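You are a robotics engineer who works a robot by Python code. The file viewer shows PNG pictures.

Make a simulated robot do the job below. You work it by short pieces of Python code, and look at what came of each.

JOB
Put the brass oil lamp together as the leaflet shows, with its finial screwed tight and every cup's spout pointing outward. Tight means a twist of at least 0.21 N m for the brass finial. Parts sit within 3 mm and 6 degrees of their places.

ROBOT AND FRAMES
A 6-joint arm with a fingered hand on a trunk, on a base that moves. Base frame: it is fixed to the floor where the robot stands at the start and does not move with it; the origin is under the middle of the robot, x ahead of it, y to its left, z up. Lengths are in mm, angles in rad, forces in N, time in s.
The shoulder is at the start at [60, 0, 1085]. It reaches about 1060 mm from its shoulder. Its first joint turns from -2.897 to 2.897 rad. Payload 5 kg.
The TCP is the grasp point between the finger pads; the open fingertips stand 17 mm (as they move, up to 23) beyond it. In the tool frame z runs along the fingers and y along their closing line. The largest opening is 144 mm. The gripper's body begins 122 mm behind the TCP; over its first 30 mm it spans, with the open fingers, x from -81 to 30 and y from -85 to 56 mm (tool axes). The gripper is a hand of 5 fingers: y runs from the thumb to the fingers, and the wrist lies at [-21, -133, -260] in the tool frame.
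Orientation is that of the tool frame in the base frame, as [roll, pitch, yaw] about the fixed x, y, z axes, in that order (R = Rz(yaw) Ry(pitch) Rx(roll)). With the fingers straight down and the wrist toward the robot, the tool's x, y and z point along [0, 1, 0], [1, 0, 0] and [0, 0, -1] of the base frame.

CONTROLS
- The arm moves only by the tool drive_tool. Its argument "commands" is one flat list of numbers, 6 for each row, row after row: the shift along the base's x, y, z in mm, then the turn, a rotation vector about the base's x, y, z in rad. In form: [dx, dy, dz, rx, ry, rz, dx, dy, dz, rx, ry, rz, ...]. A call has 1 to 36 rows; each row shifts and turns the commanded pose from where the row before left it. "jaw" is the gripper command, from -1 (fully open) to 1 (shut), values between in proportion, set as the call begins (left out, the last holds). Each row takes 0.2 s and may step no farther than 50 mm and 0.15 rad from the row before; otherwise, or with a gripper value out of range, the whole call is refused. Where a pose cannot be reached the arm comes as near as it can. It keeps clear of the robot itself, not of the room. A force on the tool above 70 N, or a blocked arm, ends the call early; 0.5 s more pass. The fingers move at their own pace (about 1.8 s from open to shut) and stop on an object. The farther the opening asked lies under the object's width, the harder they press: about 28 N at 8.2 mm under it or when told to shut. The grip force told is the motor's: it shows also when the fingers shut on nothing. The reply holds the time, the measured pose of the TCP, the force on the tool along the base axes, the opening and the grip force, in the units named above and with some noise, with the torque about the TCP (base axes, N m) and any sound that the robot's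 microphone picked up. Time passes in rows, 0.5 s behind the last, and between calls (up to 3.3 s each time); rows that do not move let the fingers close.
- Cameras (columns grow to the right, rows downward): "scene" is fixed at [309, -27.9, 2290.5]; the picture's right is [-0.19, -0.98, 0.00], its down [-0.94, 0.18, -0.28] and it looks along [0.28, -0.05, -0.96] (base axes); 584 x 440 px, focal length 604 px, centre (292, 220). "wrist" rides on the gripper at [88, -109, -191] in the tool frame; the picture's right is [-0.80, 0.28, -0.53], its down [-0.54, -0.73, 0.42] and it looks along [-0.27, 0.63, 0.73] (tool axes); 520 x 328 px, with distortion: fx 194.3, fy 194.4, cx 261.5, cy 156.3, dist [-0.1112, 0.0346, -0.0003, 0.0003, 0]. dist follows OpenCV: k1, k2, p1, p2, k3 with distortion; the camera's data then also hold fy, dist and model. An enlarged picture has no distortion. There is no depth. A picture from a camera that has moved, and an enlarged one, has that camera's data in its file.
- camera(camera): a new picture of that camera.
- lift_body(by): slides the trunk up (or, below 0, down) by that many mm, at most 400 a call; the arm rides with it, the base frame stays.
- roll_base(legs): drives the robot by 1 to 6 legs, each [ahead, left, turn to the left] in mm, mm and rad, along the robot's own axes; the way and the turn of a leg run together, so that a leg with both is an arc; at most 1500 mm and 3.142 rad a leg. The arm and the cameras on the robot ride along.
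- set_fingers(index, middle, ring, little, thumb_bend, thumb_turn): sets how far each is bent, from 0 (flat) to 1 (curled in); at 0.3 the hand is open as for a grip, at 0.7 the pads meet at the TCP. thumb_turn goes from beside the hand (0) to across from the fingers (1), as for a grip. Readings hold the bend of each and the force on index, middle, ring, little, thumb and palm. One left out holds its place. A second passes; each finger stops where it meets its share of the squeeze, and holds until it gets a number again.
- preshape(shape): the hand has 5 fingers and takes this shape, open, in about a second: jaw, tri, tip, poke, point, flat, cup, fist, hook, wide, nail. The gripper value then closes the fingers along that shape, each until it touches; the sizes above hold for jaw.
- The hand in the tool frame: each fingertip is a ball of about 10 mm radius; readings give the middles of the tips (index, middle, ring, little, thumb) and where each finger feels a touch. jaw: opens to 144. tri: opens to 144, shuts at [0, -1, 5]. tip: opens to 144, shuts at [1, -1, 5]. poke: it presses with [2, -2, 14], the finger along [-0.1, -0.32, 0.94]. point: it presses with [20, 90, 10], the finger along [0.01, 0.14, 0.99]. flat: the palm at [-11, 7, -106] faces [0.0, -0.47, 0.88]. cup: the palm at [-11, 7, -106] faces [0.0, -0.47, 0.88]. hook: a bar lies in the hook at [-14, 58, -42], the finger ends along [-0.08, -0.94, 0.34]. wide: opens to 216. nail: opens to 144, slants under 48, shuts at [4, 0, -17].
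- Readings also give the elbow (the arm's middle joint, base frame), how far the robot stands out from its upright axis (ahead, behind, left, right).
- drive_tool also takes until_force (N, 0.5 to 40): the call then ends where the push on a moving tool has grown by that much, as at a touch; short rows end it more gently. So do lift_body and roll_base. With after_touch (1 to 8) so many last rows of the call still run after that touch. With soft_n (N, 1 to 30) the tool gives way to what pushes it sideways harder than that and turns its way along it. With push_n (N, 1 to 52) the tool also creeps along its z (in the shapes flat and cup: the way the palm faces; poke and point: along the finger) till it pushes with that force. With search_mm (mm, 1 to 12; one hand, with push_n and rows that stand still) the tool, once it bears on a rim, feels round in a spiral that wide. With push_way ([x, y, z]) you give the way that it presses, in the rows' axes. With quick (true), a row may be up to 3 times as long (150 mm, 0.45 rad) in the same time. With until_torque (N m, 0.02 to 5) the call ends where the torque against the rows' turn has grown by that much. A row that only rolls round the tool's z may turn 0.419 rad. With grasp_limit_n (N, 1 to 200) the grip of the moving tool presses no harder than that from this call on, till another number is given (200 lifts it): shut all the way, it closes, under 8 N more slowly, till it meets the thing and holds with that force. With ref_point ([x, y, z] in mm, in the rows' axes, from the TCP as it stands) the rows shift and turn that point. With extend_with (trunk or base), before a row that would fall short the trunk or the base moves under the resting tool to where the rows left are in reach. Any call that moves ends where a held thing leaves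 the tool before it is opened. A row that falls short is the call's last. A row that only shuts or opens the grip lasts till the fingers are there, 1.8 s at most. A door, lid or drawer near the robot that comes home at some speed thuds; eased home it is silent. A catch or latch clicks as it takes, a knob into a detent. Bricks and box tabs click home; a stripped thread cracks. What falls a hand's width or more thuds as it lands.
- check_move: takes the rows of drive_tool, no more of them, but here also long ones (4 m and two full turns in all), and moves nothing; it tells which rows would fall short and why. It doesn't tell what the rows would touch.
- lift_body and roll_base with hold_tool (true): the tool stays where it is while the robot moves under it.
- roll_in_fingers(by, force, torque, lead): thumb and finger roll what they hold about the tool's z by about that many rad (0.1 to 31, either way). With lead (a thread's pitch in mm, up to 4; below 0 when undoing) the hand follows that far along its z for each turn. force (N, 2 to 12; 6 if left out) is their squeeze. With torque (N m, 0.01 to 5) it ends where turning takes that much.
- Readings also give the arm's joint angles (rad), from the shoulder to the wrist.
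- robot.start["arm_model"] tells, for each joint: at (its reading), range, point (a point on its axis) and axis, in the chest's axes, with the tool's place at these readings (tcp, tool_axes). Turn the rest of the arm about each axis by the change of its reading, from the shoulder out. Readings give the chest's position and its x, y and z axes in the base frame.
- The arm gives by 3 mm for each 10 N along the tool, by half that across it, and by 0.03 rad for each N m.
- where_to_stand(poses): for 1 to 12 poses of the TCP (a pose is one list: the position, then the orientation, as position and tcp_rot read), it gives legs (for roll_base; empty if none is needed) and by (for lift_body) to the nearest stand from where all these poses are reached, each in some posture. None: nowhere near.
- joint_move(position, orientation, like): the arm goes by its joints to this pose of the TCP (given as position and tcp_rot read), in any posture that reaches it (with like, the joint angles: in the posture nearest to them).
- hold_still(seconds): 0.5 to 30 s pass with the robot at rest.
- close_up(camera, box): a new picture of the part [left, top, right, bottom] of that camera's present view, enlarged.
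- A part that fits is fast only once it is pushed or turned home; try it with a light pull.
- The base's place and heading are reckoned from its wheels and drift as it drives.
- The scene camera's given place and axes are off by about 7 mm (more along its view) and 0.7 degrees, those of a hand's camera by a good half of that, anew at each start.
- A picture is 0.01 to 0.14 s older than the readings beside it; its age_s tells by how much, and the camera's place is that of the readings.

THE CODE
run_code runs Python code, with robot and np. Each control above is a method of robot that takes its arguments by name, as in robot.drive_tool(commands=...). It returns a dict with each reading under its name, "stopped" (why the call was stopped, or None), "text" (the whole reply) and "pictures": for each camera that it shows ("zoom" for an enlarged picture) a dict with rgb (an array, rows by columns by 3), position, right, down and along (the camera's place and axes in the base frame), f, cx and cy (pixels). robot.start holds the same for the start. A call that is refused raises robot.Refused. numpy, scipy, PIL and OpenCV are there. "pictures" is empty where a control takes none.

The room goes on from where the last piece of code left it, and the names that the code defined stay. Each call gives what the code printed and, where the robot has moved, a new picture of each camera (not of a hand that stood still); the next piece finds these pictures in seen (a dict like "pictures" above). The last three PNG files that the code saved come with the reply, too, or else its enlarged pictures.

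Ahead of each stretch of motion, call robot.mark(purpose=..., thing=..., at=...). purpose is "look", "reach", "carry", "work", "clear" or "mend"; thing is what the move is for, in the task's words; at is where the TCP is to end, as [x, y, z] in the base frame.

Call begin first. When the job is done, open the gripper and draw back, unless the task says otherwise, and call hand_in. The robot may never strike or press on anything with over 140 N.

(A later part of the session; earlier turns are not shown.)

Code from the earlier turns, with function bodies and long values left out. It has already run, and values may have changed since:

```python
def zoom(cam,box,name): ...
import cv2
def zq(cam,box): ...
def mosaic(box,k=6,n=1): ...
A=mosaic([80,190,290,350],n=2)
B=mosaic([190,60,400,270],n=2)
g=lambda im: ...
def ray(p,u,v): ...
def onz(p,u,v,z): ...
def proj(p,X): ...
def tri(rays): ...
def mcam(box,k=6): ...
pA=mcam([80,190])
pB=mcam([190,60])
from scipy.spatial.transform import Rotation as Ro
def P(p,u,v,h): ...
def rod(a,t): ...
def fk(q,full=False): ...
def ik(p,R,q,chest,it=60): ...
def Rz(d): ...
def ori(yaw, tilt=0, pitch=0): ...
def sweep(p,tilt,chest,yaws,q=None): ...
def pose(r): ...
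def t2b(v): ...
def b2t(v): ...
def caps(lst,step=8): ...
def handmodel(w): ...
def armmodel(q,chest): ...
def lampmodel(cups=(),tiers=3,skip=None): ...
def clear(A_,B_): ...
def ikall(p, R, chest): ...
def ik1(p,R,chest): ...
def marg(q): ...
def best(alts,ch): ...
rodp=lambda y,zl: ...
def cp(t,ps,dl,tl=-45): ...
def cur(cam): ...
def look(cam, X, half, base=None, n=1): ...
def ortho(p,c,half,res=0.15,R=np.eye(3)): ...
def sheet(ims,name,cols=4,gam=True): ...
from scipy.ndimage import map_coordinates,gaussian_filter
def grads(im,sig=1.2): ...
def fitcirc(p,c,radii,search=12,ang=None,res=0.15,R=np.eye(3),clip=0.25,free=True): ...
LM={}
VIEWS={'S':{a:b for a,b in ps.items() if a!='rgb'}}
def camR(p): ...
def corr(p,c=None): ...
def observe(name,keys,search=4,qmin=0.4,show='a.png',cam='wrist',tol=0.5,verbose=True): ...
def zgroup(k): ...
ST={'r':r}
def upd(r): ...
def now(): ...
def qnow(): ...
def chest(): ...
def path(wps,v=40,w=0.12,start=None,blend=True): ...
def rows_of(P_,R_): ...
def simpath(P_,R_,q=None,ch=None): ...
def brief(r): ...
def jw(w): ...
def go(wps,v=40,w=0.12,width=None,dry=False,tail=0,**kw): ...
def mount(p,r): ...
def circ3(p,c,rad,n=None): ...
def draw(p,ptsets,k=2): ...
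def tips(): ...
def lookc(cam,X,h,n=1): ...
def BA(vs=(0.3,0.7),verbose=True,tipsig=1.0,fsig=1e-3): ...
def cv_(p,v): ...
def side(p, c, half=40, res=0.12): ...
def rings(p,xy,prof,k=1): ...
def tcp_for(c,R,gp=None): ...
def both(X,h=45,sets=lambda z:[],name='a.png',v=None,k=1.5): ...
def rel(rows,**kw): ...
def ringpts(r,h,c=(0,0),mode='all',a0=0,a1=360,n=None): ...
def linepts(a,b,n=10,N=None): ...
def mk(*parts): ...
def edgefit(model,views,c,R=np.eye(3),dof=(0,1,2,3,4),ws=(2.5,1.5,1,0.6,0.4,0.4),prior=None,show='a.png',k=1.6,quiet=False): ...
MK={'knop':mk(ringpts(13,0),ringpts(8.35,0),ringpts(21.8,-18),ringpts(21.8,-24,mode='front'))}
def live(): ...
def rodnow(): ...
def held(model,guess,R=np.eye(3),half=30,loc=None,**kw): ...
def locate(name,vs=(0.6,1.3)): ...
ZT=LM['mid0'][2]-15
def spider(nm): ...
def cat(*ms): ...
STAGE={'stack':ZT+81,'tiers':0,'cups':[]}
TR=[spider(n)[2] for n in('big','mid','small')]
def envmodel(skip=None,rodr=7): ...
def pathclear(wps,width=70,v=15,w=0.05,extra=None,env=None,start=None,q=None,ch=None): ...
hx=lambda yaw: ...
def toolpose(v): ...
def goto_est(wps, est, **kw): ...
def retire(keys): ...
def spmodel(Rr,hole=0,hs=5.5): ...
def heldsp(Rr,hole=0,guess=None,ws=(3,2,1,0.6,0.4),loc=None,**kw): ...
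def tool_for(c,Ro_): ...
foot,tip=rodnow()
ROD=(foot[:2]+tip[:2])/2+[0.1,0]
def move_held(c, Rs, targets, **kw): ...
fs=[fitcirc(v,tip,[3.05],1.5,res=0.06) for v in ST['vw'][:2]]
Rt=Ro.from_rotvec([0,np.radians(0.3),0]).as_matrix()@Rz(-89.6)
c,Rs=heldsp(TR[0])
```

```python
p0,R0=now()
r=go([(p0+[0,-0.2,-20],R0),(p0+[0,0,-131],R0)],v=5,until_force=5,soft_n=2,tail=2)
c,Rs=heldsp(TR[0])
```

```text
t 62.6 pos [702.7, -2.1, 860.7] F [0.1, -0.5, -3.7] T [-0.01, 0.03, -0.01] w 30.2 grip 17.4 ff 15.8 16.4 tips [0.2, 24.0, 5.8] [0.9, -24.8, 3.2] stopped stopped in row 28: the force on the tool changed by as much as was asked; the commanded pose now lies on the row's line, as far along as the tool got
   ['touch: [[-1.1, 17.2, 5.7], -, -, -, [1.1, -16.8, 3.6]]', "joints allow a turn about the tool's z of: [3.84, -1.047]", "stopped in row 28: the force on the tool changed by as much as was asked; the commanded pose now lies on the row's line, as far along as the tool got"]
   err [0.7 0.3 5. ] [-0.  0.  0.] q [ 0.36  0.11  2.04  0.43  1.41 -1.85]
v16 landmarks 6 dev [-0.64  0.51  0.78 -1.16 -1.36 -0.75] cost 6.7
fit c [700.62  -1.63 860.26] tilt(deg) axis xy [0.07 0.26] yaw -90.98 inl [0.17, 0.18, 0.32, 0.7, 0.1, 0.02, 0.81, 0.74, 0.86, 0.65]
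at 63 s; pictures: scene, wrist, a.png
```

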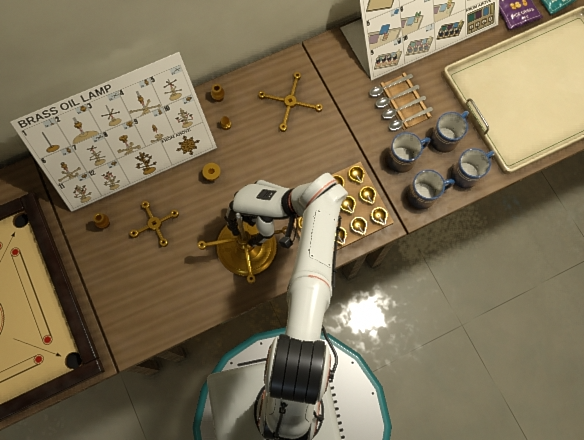

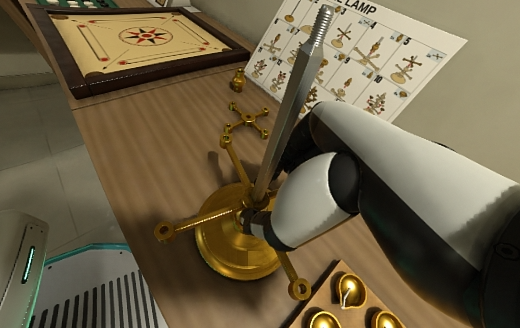

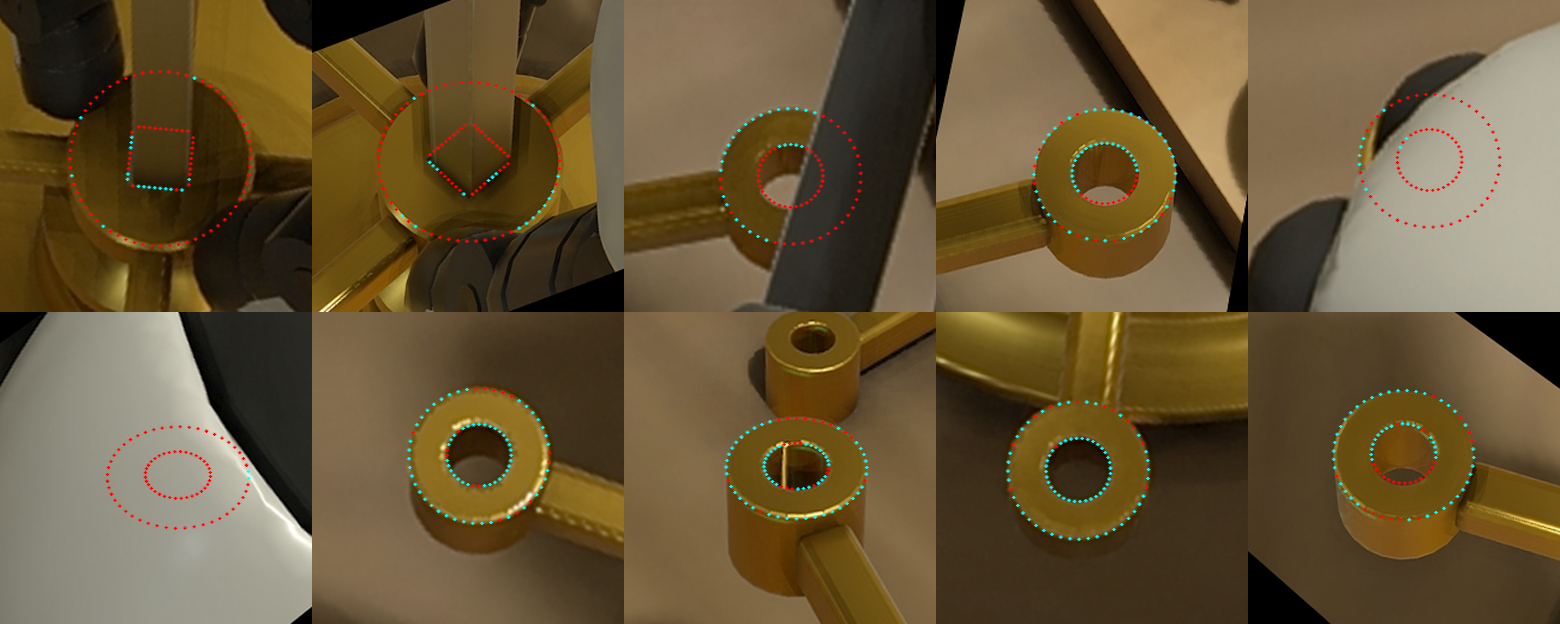

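```python
def rodprofile(z,zc,hh=25):
    d=np.r_[ROD,zc]-z['position'];d[2]=0;hd=np.degrees(np.arctan2(d[1],d[0]));d/=np.linalg.norm(d);lf=np.cross([0,0,1],d)
    s=np.arange(-10,10,0.02);h=np.arange(-hh,hh,0.2)
    X=np.r_[ROD,zc]+s[None,:,None]*(-lf)+h[:,None,None]*np.array([0,0,-1.])
    uv=proj(z,X.reshape(-1,3)).reshape(len(h),len(s),2).astype(np.float32)-.5
    im=cv2.remap(z['rgb'],uv[...,0],uv[...,1],cv2.INTER_CUBIC);return im,s,hd,np.linalg.norm((np.r_[ROD,zc]-z['position'])[:2])
pw=corr(cur('wrist'));ims=[]
for zc in(1005,950,900):
    z=cv_(look('wrist',[*ROD,zc],14,pw,6),ST['view']);im,s,hd,D=rodprofile(z,zc,10);ims.append(cv2.resize(im,(1000,250)))
    pr=im.astype(float).mean(0);gr=np.linalg.norm(np.gradient(gaussian_filter(pr,(2,0)),axis=0),axis=1)
    pk=[i for i in range(1,len(s)-1) if gr[i]>gr[i-1] and gr[i]>=gr[i+1] and gr[i]>0.25];print(zc,'heading',hd,D,[(round(s[i],2),round(gr[i],1)) for i in pk])
sheet(ims,'a.png',1)
```

```text
1005 heading 44.91546541183157 113.17104265138731 [(np.float64(-9.94), np.float64(0.8)), (np.float64(-9.78), np.float64(1.1)), (np.float64(-9.22), np.float64(1.2)), (np.float64(-7.5), np.float64(0.5)), (np.float64(-7.14), np.float64(3.0)), (np.float64(-6.96), np.float64(24.7)), (np.float64(-6.78), np.float64(2.4)), (np.float64(-6.64), np.float64(0.7)), (np.float64(-0.18), np.float64(2.0)), (np.float64(0.06), np.float64(0.8)), (np.float64(0.36), np.float64(0.6)), (np.float64(0.62), np.float64(1.6)), (np.float64(6.84), np.float64(2.9)), (np.float64(7.16), np.float64(2.1)), (np.float64(7.6), np.float64(2.0)), (np.float64(7.88), np.float64(0.3)), (np.float64(8.04), np.float64(0.8)), (np.float64(8.22), np.float64(1.3)), (np.float64(8.42), np.float64(0.6)), (np.float64(8.68), np.float64(0.7)), (np.float64(8.86), np.float64(0.4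)), (np.float64(9.26), np.float64(1.7)), (np.float64(9.64), np.float64(0.9)), (np.float64(9.9), np.float64(0.7))]
950 heading 44.91546541183157 113.17104265138731 [(np.float64(-8.62), np.float64(0.4)), (np.float64(-7.2), np.float64(0.8)), (np.float64(-6.98), np.float64(6.1)), (np.float64(-6.66), np.float64(0.4)), (np.float64(-0.32), np.float64(4.8)), (np.float64(-0.0), np.float64(1.8)), (np.float64(0.26), np.float64(3.0)), (np.float64(0.6), np.float64(1.4)), (np.float64(6.62), np.float64(0.3)), (np.float64(6.96), np.float64(4.7)), (np.float64(7.18), np.float64(13.1)), (np.float64(7.4), np.float64(1.3)), (np.float64(7.86), np.float64(0.3))]
900 heading 44.91546541183157 113.17104265138731 [(np.float64(-9.12), np.float64(0.5)), (np.float64(-8.56), np.float64(0.5)), (np.float64(-8.18), np.float64(0.4)), (np.float64(-7.82), np.float64(0.3)), (np.float64(-7.62), np.float64(0.3)), (np.float64(-7.28), np.float64(1.2)), (np.float64(-7.04), np.float64(7.8)), (np.float64(-6.8), np.float64(1.7)), (np.float64(-6.56), np.float64(0.6)), (np.float64(-6.32), np.float64(0.7)), (np.float64(-0.4), np.float64(0.3)), (np.float64(0.16), np.float64(1.2)), (np.float64(0.38), np.float64(0.7)), (np.float64(6.62), np.float64(0.3)), (np.float64(6.9), np.float64(1.6)), (np.float64(7.14), np.float64(9.4)), (np.float64(7.38), np.float64(1.3)), (np.float64(7.74), np.float64(0.4)), (np.float64(8.04), np.float64(0.5)), (np.float64(8.32), np.float64(0.3)), (np.float64(8.58), np.float64(0.6)), (np.float64(9.38), np.float64(0.3))]
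at 63 s; pictures: a.png
```

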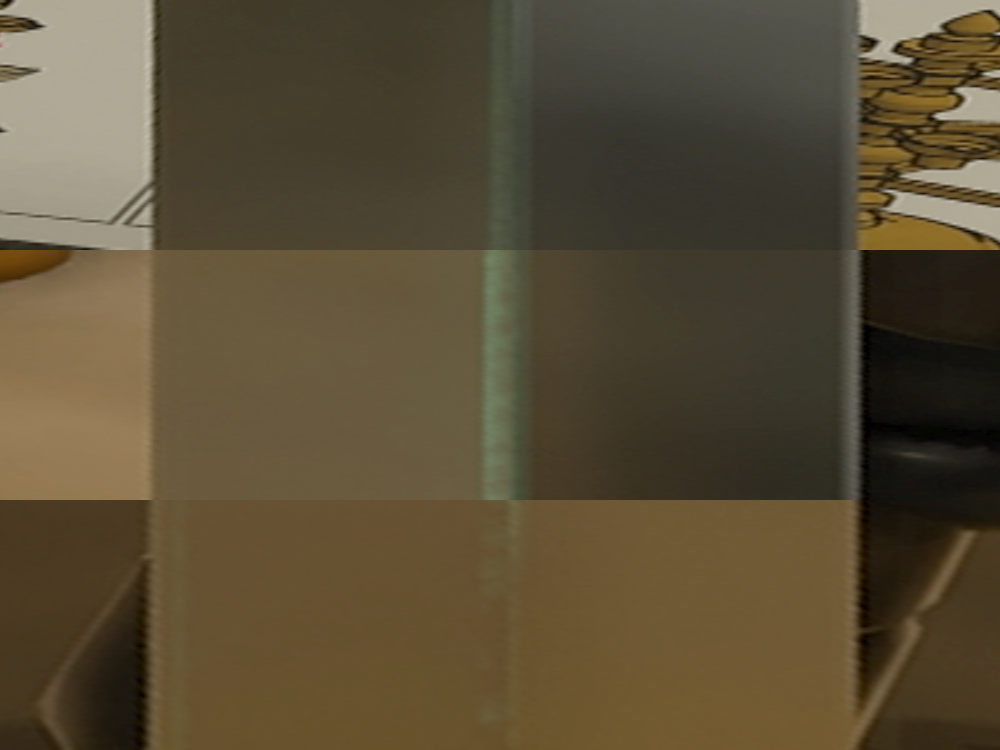

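```python
RODYAW=0.4
r=move_held(c,Rs,[([ROD[0],ROD[1]+0.1,c[2]-0.5],Rz(-89.6))],v=2,w=0.02,tail=1)
robot.mark(purpose='clear',thing='large arm cross',at=(now()[0]+[15,-15,60]).tolist())
r=rel([[0]]*2,jaw=jw(50))
c,Rs=heldsp(TR[0],guess=(c,Rz(-89.6)),ws=(2,1,0.6,0.4))
STAGE.update(stack=ZT+96.5,tiers=1)
cv=LM['lvase']-[0,0,29];p0,R0=now();Rv=ori(35,22,1.5);print(cv)
wp=[(p0+hx(-45)*8+[0,0,35],R0),(p0+hx(-45)*35+[0,0,215],R0),([740,60,1105],ori(42,22,1.5)),([810,280,1010],Rv),(tcp_for(cv+[0,0,110],Rv),Rv),(tcp_for(cv,Rv),Rv)]
pathclear(wp,56)
```

```text
t 63.3 pos [702.6, -2.0, 860.5] F [0.6, -0.6, -1.9] T [0.04, 0.01, 0.0] w 29.8 grip 18.3 ff 16.1 16.3 tips [0.2, 24.0, 5.8] [0.9, -24.8, 3.2] stopped None
   ['touch: [[-0.8, 16.9, 4.8], -, -, -, [1.4, -16.7, 4.2]]', "joints allow a turn about the tool's z of: [3.84, -0.873]"]
   err [-0.27  0.32  0.3 ] [ 2.9  -1.49 -3.12] q [ 0.36  0.12  2.03  0.42  1.44 -1.88]
t 65.0 pos [703.0, -1.7, 860.3] F [-0.2, 0.0, -0.3] T [-0.02, 0.01, 0.01] w 49.4 grip 0.0 ff 0.0 0.0 tips [0.5, 35.0, 5.5] [-0.3, -37.0, 5.0] stopped None
   ['mean force: [0.14, -0.12, -0.33]', "joints allow a turn about the tool's z of: [3.84, -0.873]"]
v17 landmarks 6 dev [ 0.02 -0.38  0.99  0.19 -0.83 -1.27] cost 5.3
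fit c [700.27  -1.44 860.05] tilt(deg) axis xy [0.35 0.01] yaw -89.25 inl [0.23, 0.25, 0.43, 0.73, 0.1, 0.02, 0.52, 0.8, 0.82, 0.83]
[835.58 352.96 790.98]
hand [9, 10, 15, 18, 20, 22, 22, 23, 24, 26, 27, 28, 29, 31, 32, 36, 29, 21, 18, 22, 30, 41, 49, 56, 66, 76, 85, 95, 106, 118, 130, 141, 147, 150, 155, 159, 159, 159, 161, 158, 154, 147, 137, 127, 116, 106, 96, 85, 78, 71, 63, 56, 49, 41, 34, 30]
min arm 78 table 18 wall 183 ik 0.0 dq 0.06 qmin [-0.37 -0.    1.54  0.13  0.63 -1.88] qmax [ 0.39  0.48  2.02  0.84  1.96 -0.79]
at 65 s; pictures: scene, wrist, a.png
```

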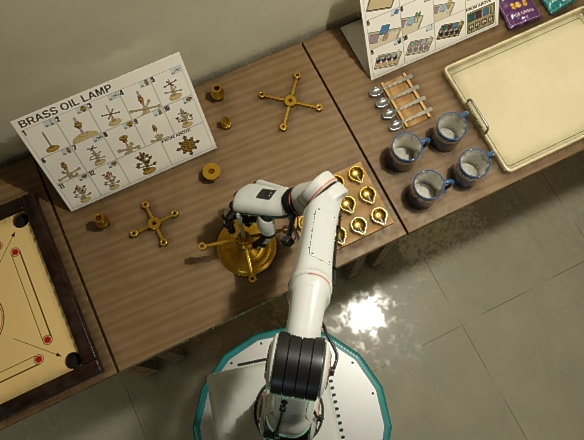

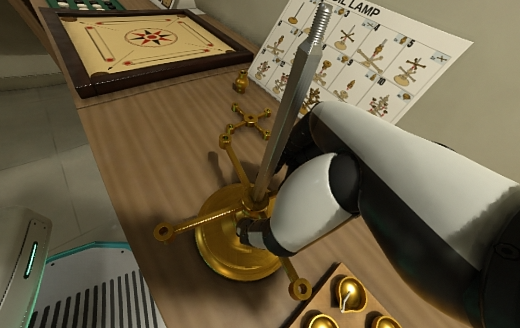

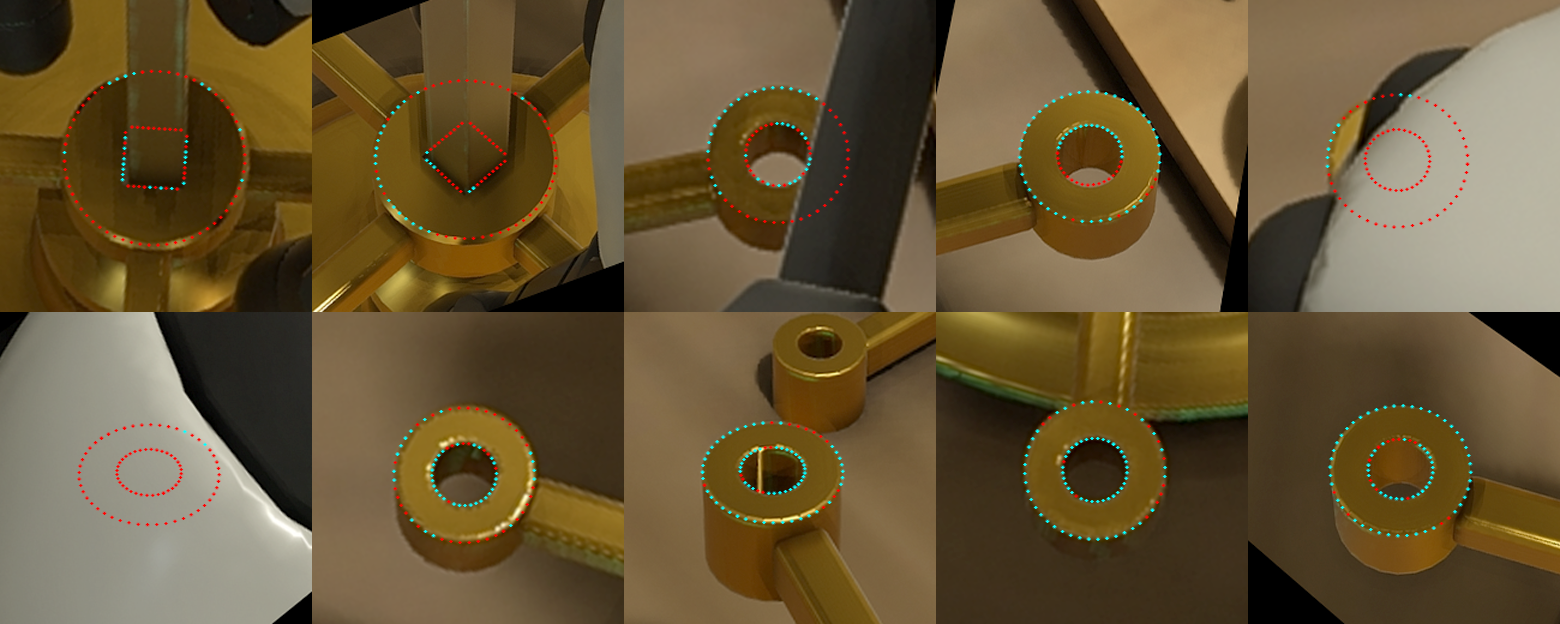

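```python
GP=np.array([0.4,-1.5,4.8])
robot.mark(purpose='reach',thing='first vase spacer',at=tcp_for(cv,Rv).tolist())
wp=[(p0+hx(-45)*8+[0,0,35],R0),(p0+hx(-45)*35+[0,0,215],R0),([740,50,1112],ori(42,22,1.5)),([810,280,1010],Rv),(tcp_for(cv+[0,0,110],Rv),Rv),(tcp_for(cv+[0,0,25],Rv),Rv),(tcp_for(cv-[0,0,1.5],Rv),Rv)]
r=go(wp,v=[25,45,40,45,40,30,12],width=56,tail=2)
def here(keys=None,show=None,search=3,ba=False):
    name='v%d'%(len(VIEWS));observe(name,keys or live(),search=search,show=show,verbose=bool(show));ST['view']=name
    if ba:BA((0.55,1.2),verbose=False)
    locate(name);return toolpose(name)
tp,tR=here(show='b.png');print(tp+tR@GP,cv,now()[0]-tp)
both(cv,50,lambda z:[circ3(z,tp+tR@np.array(t),9) for t in np.array(r['fingertips'])[[0,4]]],v=ST['view'])
```

```text
t 70.8 pos [837.2, 349.4, 794.5] F [-0.6, -0.3, 0.0] T [-0.01, -0.01, 0.02] w 54.6 grip 0.1 ff 0.0 0.0 tips [-0.1, 37.6, 5.5] [0.4, -40.1, 5.4] stopped None
   ['mean force: [-0.14, 0.0, -0.01]', "joints allow a turn about the tool's z of: [0.175, -1.745]"]
   err [-0.76 -2.58  0.68] [-0.75  1.33  1.38] q [-0.38  0.47  1.72  0.84  0.63 -1.06]
small0 [-1.   0.1] q0.85; small3 [-0.9 -0. ] q0.76; lvase [-1.3 -0.3] q0.89
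v18 landmarks 3 dev [ 0.61 -0.56  0.02  0.47  0.68  0.28] cost 3.4
[836.21 350.72 789.95] [835.58 352.96 790.98] [-1.39 -0.35  0.21]
at 71 s; pictures: scene, wrist, b.png, a.png
```

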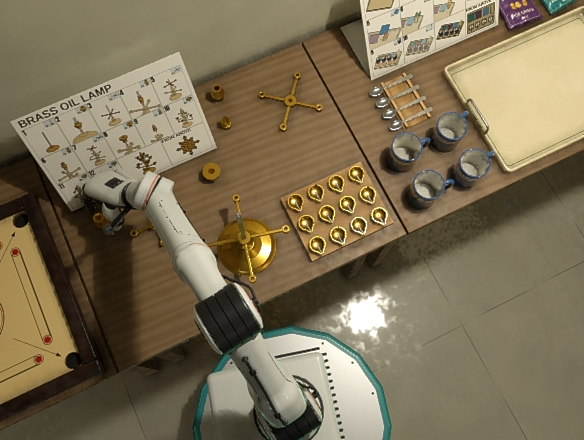

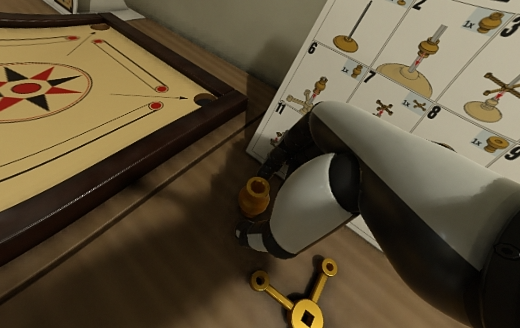

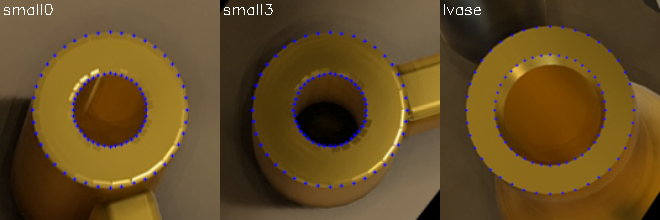

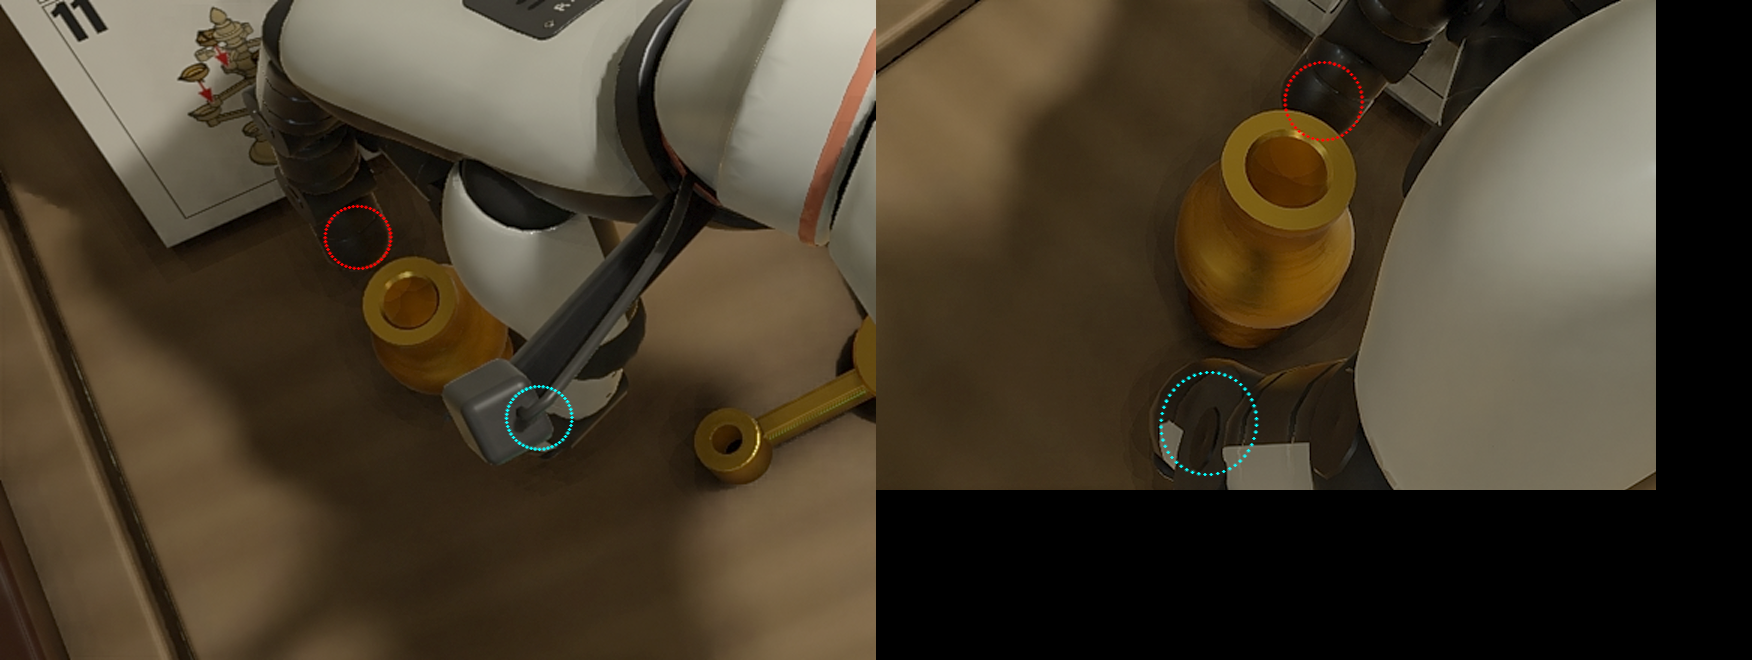

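```python
r=rel([[-0.5,1.7,0]]+[[0]]*7,jaw=1,grasp_limit_n=15);print(r['touch'])
MK['vase']=mk(ringpts(13,0,n=70),ringpts(8.35,0,n=50))
retire(['lvase'])
def silh(prof,v,c,R=np.eye(3)):
    # silhouette points of a body of revolution seen from view v (object frame)
    prof=np.array(prof,float);cam=R.T@(v['position']-c);out=[]
    for (r0,h0),(r1,h1) in zip(prof[:-1],prof[1:]):
        rr,hh=(r0+r1)/2,(h0+h1)/2;dr=(r1-r0)/(h1-h0);D=np.hypot(*cam[:2]);ca=(rr+dr*(cam[2]-hh))/D
        if abs(ca)<0.9:
            for sg in(1,-1):
                t=np.arctan2(cam[1],cam[0])+sg*np.arccos(ca);out.append(([rr*np.cos(t),rr*np.sin(t),hh],[dr*np.cos(t),dr*np.sin(t),1]))
    P_=np.array([o[0] for o in out]);T_=np.array([o[1] for o in out]);return (P_,T_/np.linalg.norm(T_,axis=1)[:,None],T_*0,np.zeros(len(P_),int))
tp,tR=here(['small0','small3'])
vw=[lookc('scene',cv,32,3),cv_(look('wrist',cv,32,corr(cur('wrist')),2),ST['view'])]
MK['vase']=mk(ringpts(13,0,n=70),ringpts(8.35,0,n=50),ringpts(13,-57.5,mode='front',n=90))
c,Rk=edgefit(MK['vase'],vw,LM['lvase'],ws=(2,1.2,0.8,0.5));print(LM['lvase'])
```

```text
t 72.9 pos [836.6, 350.7, 793.8] F [-1.3, -0.1, -0.7] T [-0.02, -0.01, 0.0] w 26.4 grip 15.0 ff 15.2 15.3 tips [0.0, 23.9, 6.2] [0.9, -26.1, 4.5] stopped None
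   ['mean force: [-0.22, 0.14, 0.2]', 'touch: [[1.0, 16.7, 5.9], -, -, -, [-0.3, -16.7, 3.5]]', "joints allow a turn about the tool's z of: [0.175, -1.745]"]
[[1.0, 16.7, 5.9], None, None, None, [-0.3, -16.7, 3.5]]
v19 landmarks 2 dev [ 0.98 -0.36  0.46  0.62  0.68 -0.68] cost 5.8
fit c [835.31 353.35 819.94] tilt(deg) axis xy [-0.22 -0.34] yaw -0.00 inl [0.45, 0.53]
[835.58 352.96 819.98]
at 73 s; pictures: scene, wrist, a.png
```

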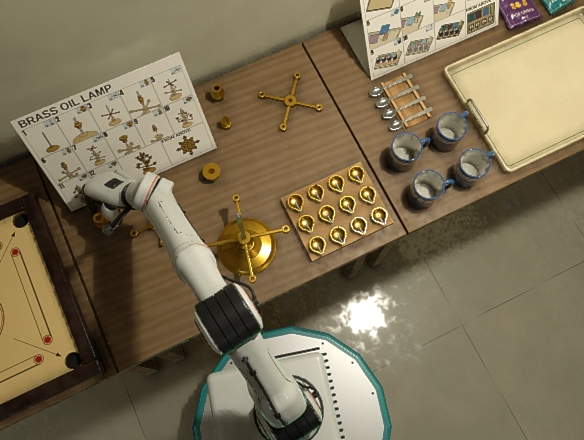

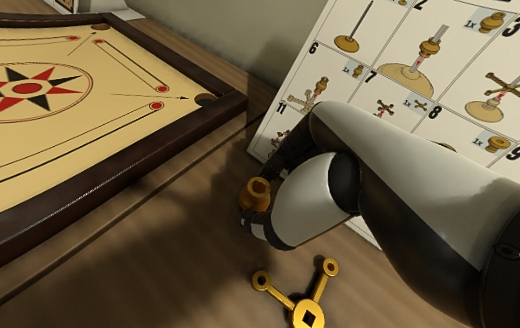

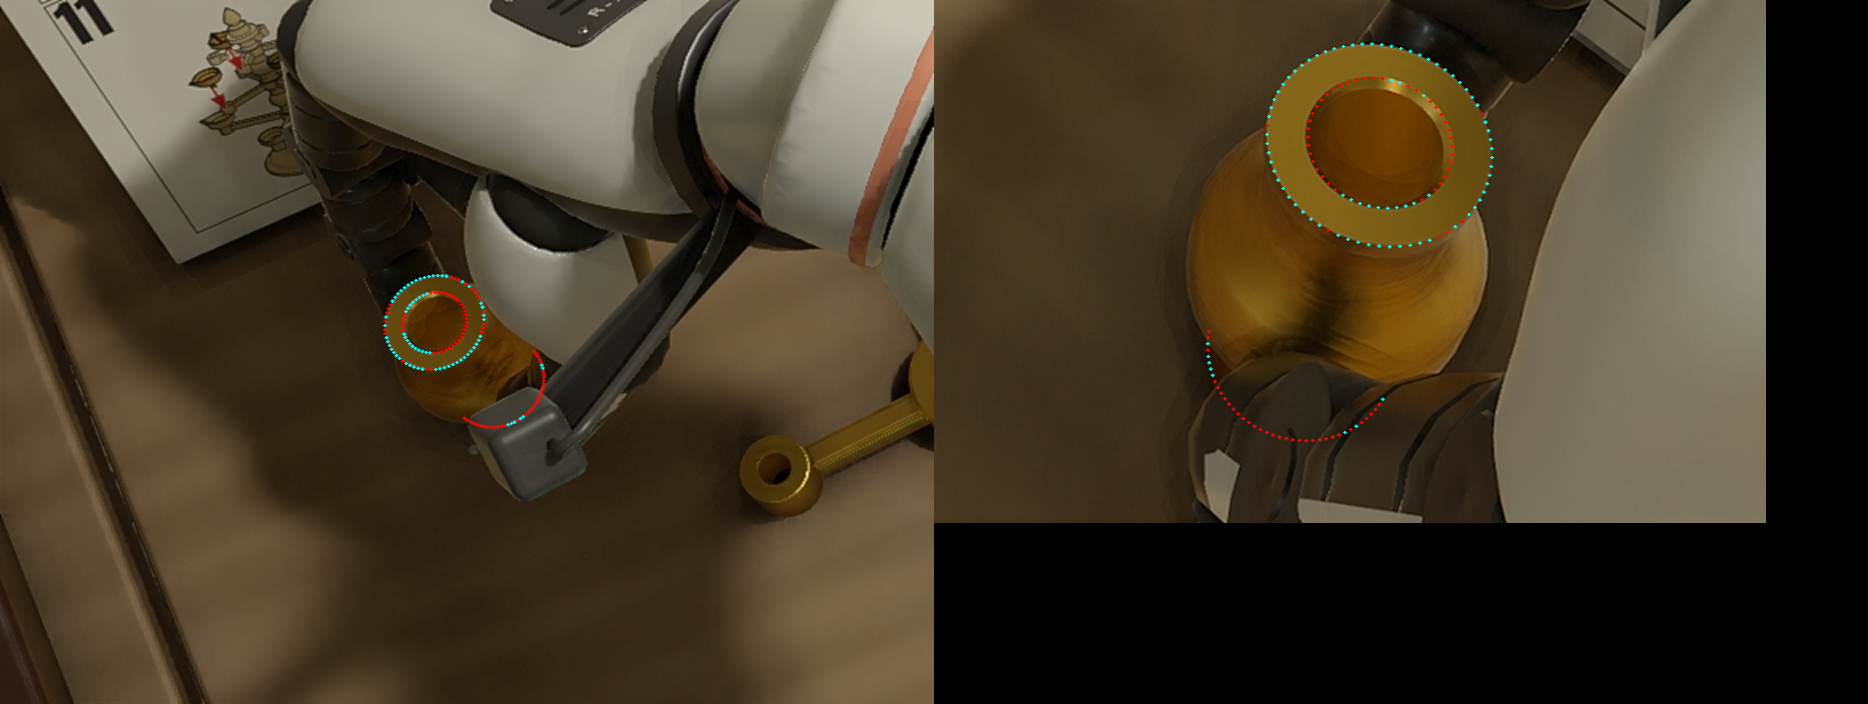

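```python
def vasemodel(views,c,R=np.eye(3)):
    parts=[ringpts(13,0,n=70),ringpts(8.45,0,n=40)]
    hs=np.linspace(-40,-20,41);prof=[(18.4-(h+29)**2/(2*13.5),h) for h in hs]
    return parts,prof
def fitvase(vw,c,R=np.eye(3),**kw):
    parts,prof=vasemodel(vw,c,R)
    s=[silh(prof,v,c,R) for v in vw]
    # keep silhouette points only for their own view
    vv=[]
    for v,si in zip(vw,s):
        vv.append(v)
    return edgefit(mk(*parts,s[-1]),vw,c,R,**kw)
c,Rk=fitvase(vw,LM['lvase'],ws=(1.5,0.8,0.5,0.4),show='b.png')
REL={'p':(np.array([835.4,353.2,820])-tp)@tR,'R':tR.T}
robot.mark(purpose='carry',thing='first vase spacer onto the rod',at=[701,-2,892])
wp=[tool_for([832,350,880],np.eye(3)),tool_for([790,240,1075],np.eye(3)),tool_for([722,45,1158],np.eye(3)),tool_for([*ROD,1150],np.eye(3)),tool_for([*ROD,1124],np.eye(3))]
vs_=caps([(REL['p']+REL['R']@[0,0,-10],REL['p']+REL['R']@[0,0,-50],14,14)])
pathclear(wp,36,extra=vs_)
r=goto_est(wp,(tp,tR),v=[25,45,40,20,6],tail=2)
def heldrev(fit,**kw):
    tp,tR=here();c,R=tp+tR@REL['p'],tR@REL['R'];X=c+R@[0,0,-15]
    vw=[lookc('scene',X,32,3),cv_(look('wrist',X,32,corr(cur('wrist')),2),ST['view'])];ST['vw']=vw
    print('predicted',c,np.degrees(R[:2,2]));return fit(vw,c,R,**kw)
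c,Rk=heldrev(fitvase)
```

```text
fit c [834.95 353.1  820.7 ] tilt(deg) axis xy [ 0.54 -0.16] yaw 0.00 inl [0.45, 0.62]
hand [32, 36, 44, 52, 60, 68, 78, 88, 98, 108, 118, 121, 124, 127, 132, 138, 144, 151, 159, 168, 171, 166, 162, 158, 153, 142, 132, 121, 112, 103, 94, 85, 77, 71, 64, 58, 48, 39, 32, 26, 11, 3]
min arm 77 table -7 wall 185 ik 0.0 dq 0.04 qmin [-0.37 -0.11  1.58  0.17  0.63 -1.47] qmax [ 0.39  0.47  1.72  0.84  1.85 -0.85]
t 78.4 pos [703.3, -3.2, 1097.6] F [0.4, -0.6, -2.6] T [-0.01, 0.02, -0.01] w 26.5 grip 14.6 ff 15.0 15.0 tips [0.0, 23.9, 6.2] [0.6, -25.2, 4.1] stopped None
   ['mean force: [-0.04, -0.16, -2.21]', 'touch: [[0.7, 17.8, 5.9], -, -, -, [-0.8, -17.3, 4.0]]', "joints allow a turn about the tool's z of: [2.269, -1.047]"]
   err [ 1.32  1.3  -0.2 ] [-0.  0. -0.] q [ 0.38 -0.12  1.69  0.2   1.78 -1.46]
v20 landmarks 10 dev [-0.23  0.18  0.4   0.18 -2.3  -0.38] cost 5.7
predicted [ 701.95   -1.7  1122.64] [0.01 0.02]
fit c [ 701.72   -1.04 1122.4 ] tilt(deg) axis xy [-0.26  0.2 ] yaw 0.07 inl [0.44, 0.62]
at 78 s; pictures: scene, wrist, b.png, a.png
```

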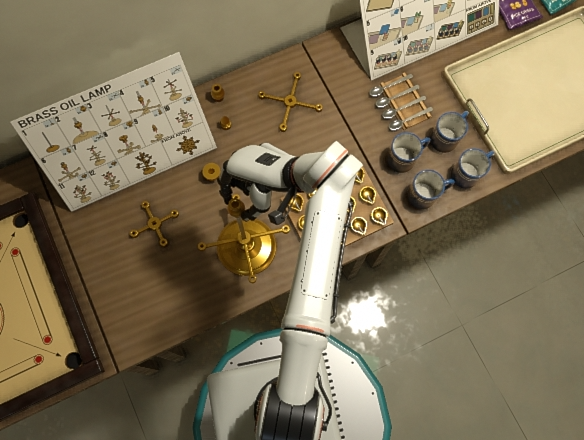

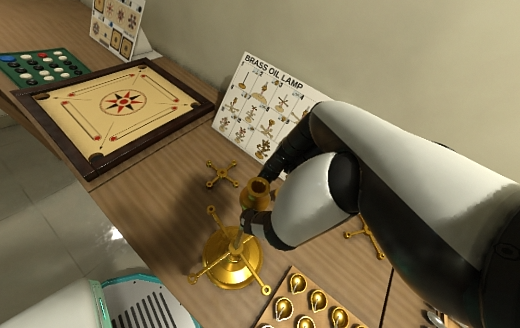

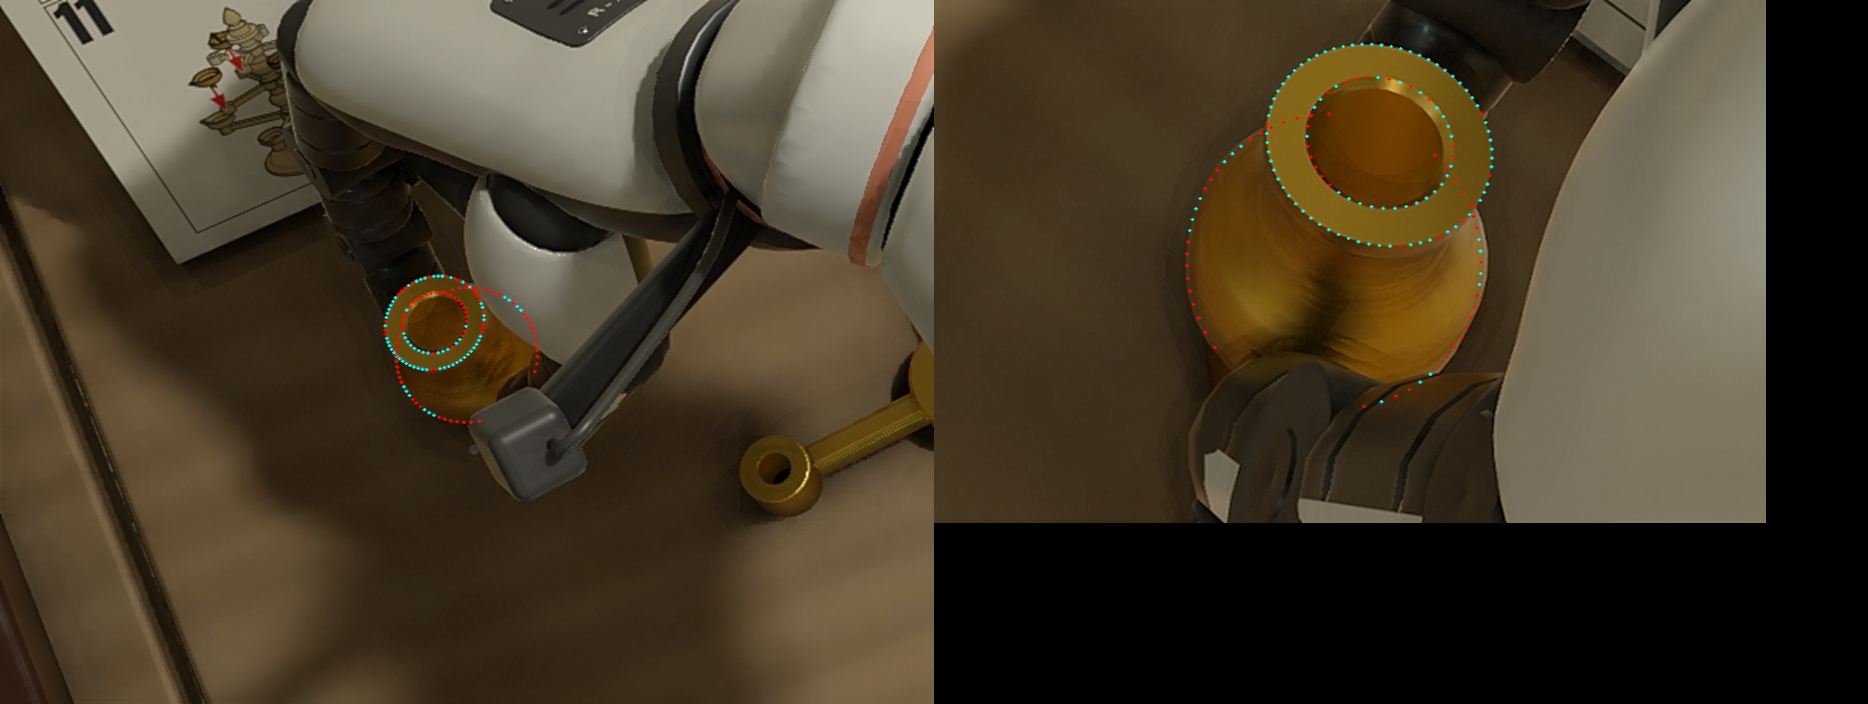

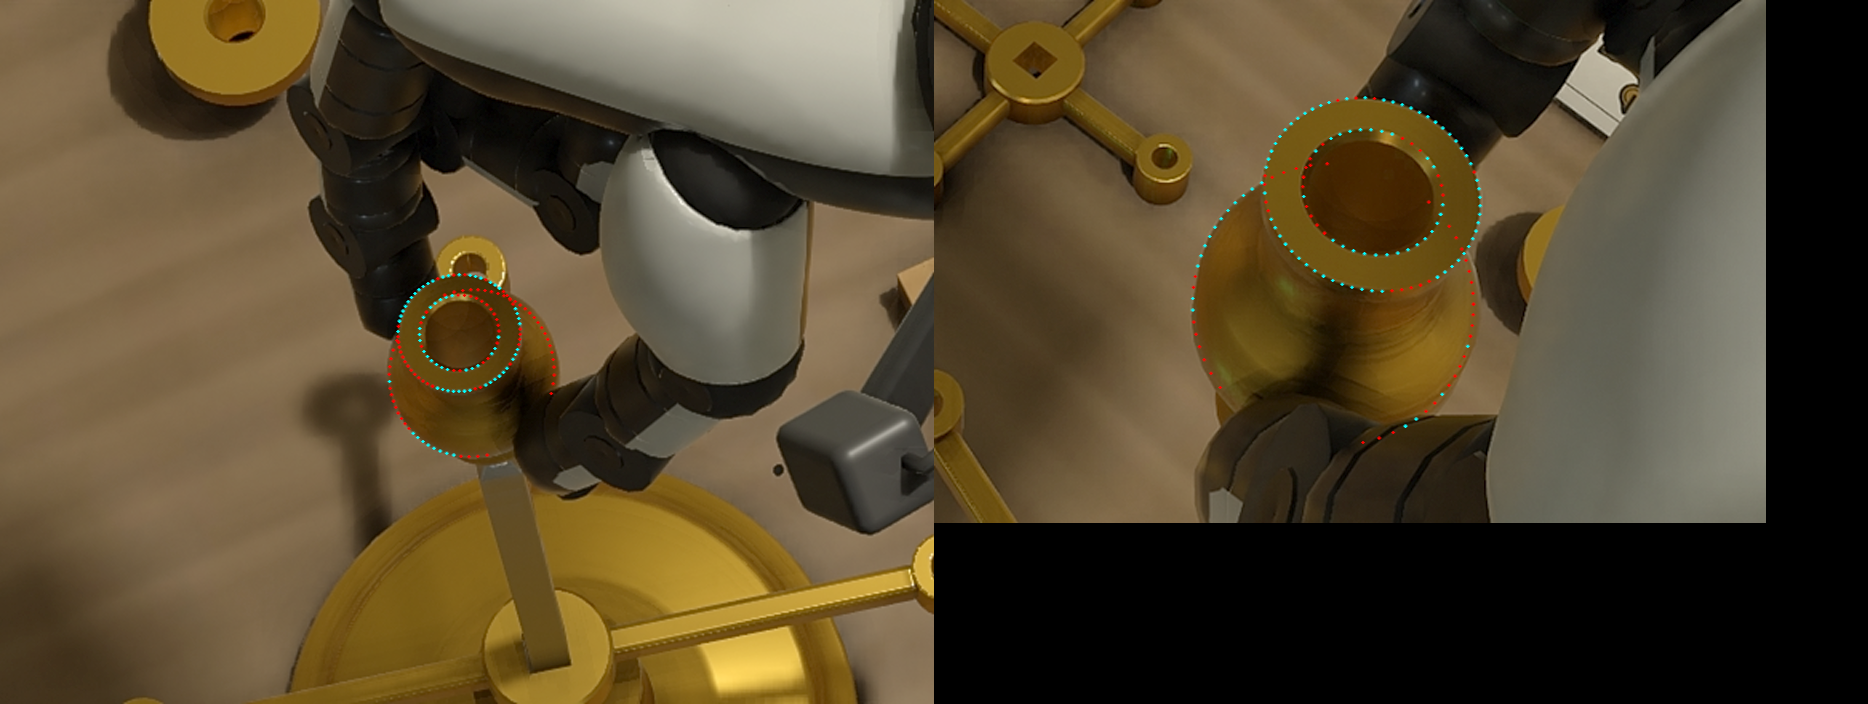

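```python
p0,R0=now()
r=go([(p0+[-0.7,-0.7,-10],R0),(p0+[-0.7,-0.7,-209],R0)],v=[4,6.5],until_force=4,soft_n=2)
c,Rk=heldrev(fitvase)
```

```text
t 87.7 pos [704.8, -3.0, 892.4] F [0.5, 0.4, 0.2] T [0.04, -0.01, 0.01] w 26.6 grip 15.3 ff 15.1 15.5 tips [0.0, 23.9, 6.2] [0.6, -25.2, 4.1] stopped stopped in row 35: the force on the tool changed by as much as was asked; the commanded pose now lies on the row's line, as far along as the tool got
   ['touch: [[-0.6, 17.1, 6.0], -, -, -, [-1.3, -16.7, 4.6]]', "joints allow a turn about the tool's z of: [3.491, -1.047]", "stopped in row 35: the force on the tool changed by as much as was asked; the commanded pose now lies on the row's line, as far along as the tool got"]
   err [2.2 0.9 3.8] [0. 0. 0.] q [ 0.38 -0.02  2.1   0.49  1.33 -1.66]
v21 landmarks 7 dev [ 0.5   0.02  0.04 -0.05  0.54  0.48] cost 2.2
predicted [701.59  -1.96 917.42] [-0.03  0.01]
fit c [701.32  -1.99 917.81] tilt(deg) axis xy [1.3  0.02] yaw 0.07 inl [0.3, 0.51]
at 88 s; pictures: scene, wrist, a.png
```

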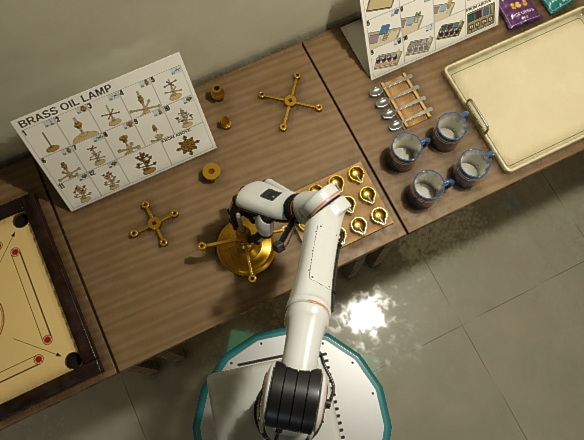

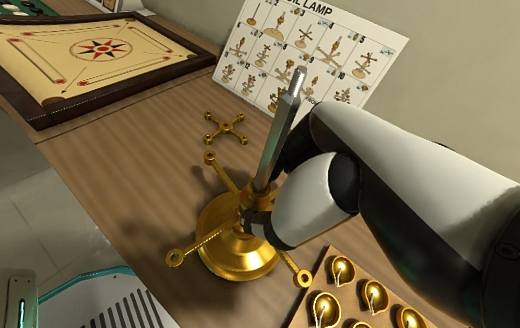

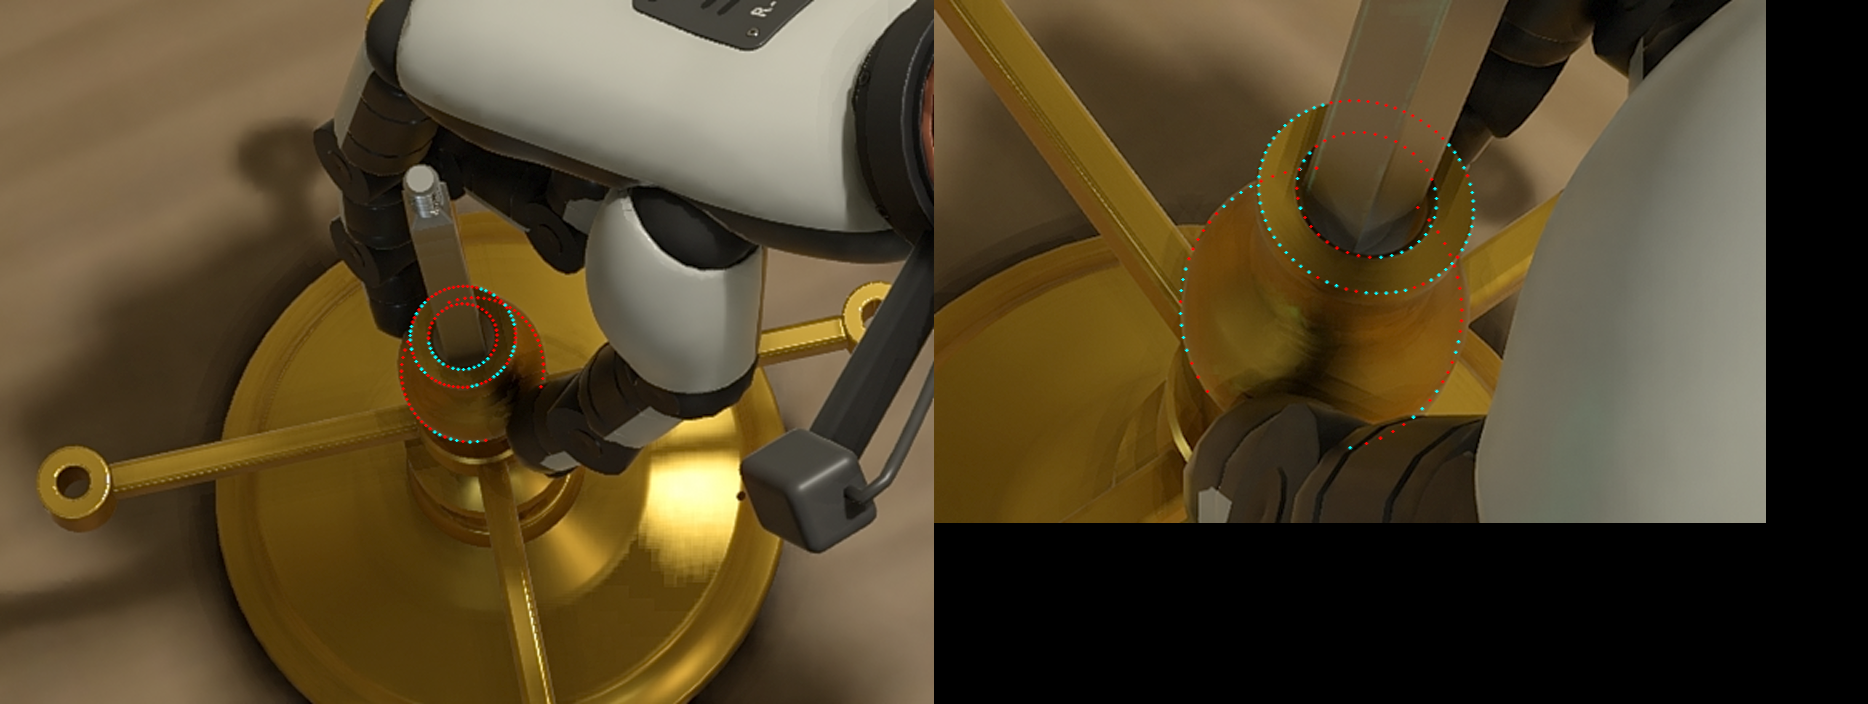

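```python
STAGE.update(stack=ZT+154)
cm,am,_=spider('mid');Rm=ori(am-45,22,0.3);p0,R0=now()
ims=[ortho(corr(pB,None)|{'rgb':B},cm,20,0.08,Rz(am))];cs,as_,_=spider('small');ims.append(ortho(corr(pA)|{'rgb':A},cs,20,0.08,Rz(as_)));sheet(ims,'a.png',2)
wp=[(p0+hx(-55)*50+[0,0,25],R0),([830,-150,940],ori(5,22,1)),([1020,-200,900],ori(-55,22,0.5)),(tcp_for(cm+[0,0,70],Rm),Rm),(tcp_for(cm+[0,0,-3],Rm),Rm)]
pathclear(wp,56)
Rp=ori(0.4,22,0.3)
wp2=[(tcp_for(cm+[0,0,60],Rm),Rm),([900,-150,1040],ori(-35,22)),([760,-45,1105],ori(-8,22)),([701,-2,1100],Rp),([701,-2,935],Rp)]
P_,R_=path(wp,15,0.05);Q,E=simpath(P_,R_)
pathclear(wp2,36,start=wp[-1],q=Q[-1])
```

```text
hand [6, 7, 12, 20, 31, 41, 49, 51, 54, 58, 65, 72, 81, 90, 99, 109, 115, 121, 127, 134, 141, 148, 149, 152, 155, 159, 164, 170, 173, 169, 166, 163, 161, 160, 160, 160, 162, 163, 165, 169, 169, 157, 147, 143, 138, 134, 129, 127]
min arm 27 table 2 wall 146 ik 0.0 dq 0.14 qmin [ 0.13 -0.01  1.22 -0.96  0.51 -1.68] qmax [0.54 0.77 2.09 0.53 1.43 1.58]
hand [127, 129, 134, 138, 143, 149, 157, 167, 163, 158, 154, 152, 151, 152, 154, 157, 161, 166, 173, 180, 188, 196, 195, 189, 177, 165, 153, 141, 129, 118, 107, 96, 85, 74, 65, 57, 49, 40, 34, 32, 34, 30, 19, 12, 11, 11, 8, 8, 8, 8, 8, 8, 8]
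min arm 27 table 2 wall 146 ik 0.0 dq 0.09 qmin [ 0.13 -0.41  1.24 -0.96  0.66 -0.87] qmax [0.34 0.77 2.31 0.51 1.29 1.58]
at 88 s; pictures: a.png
```

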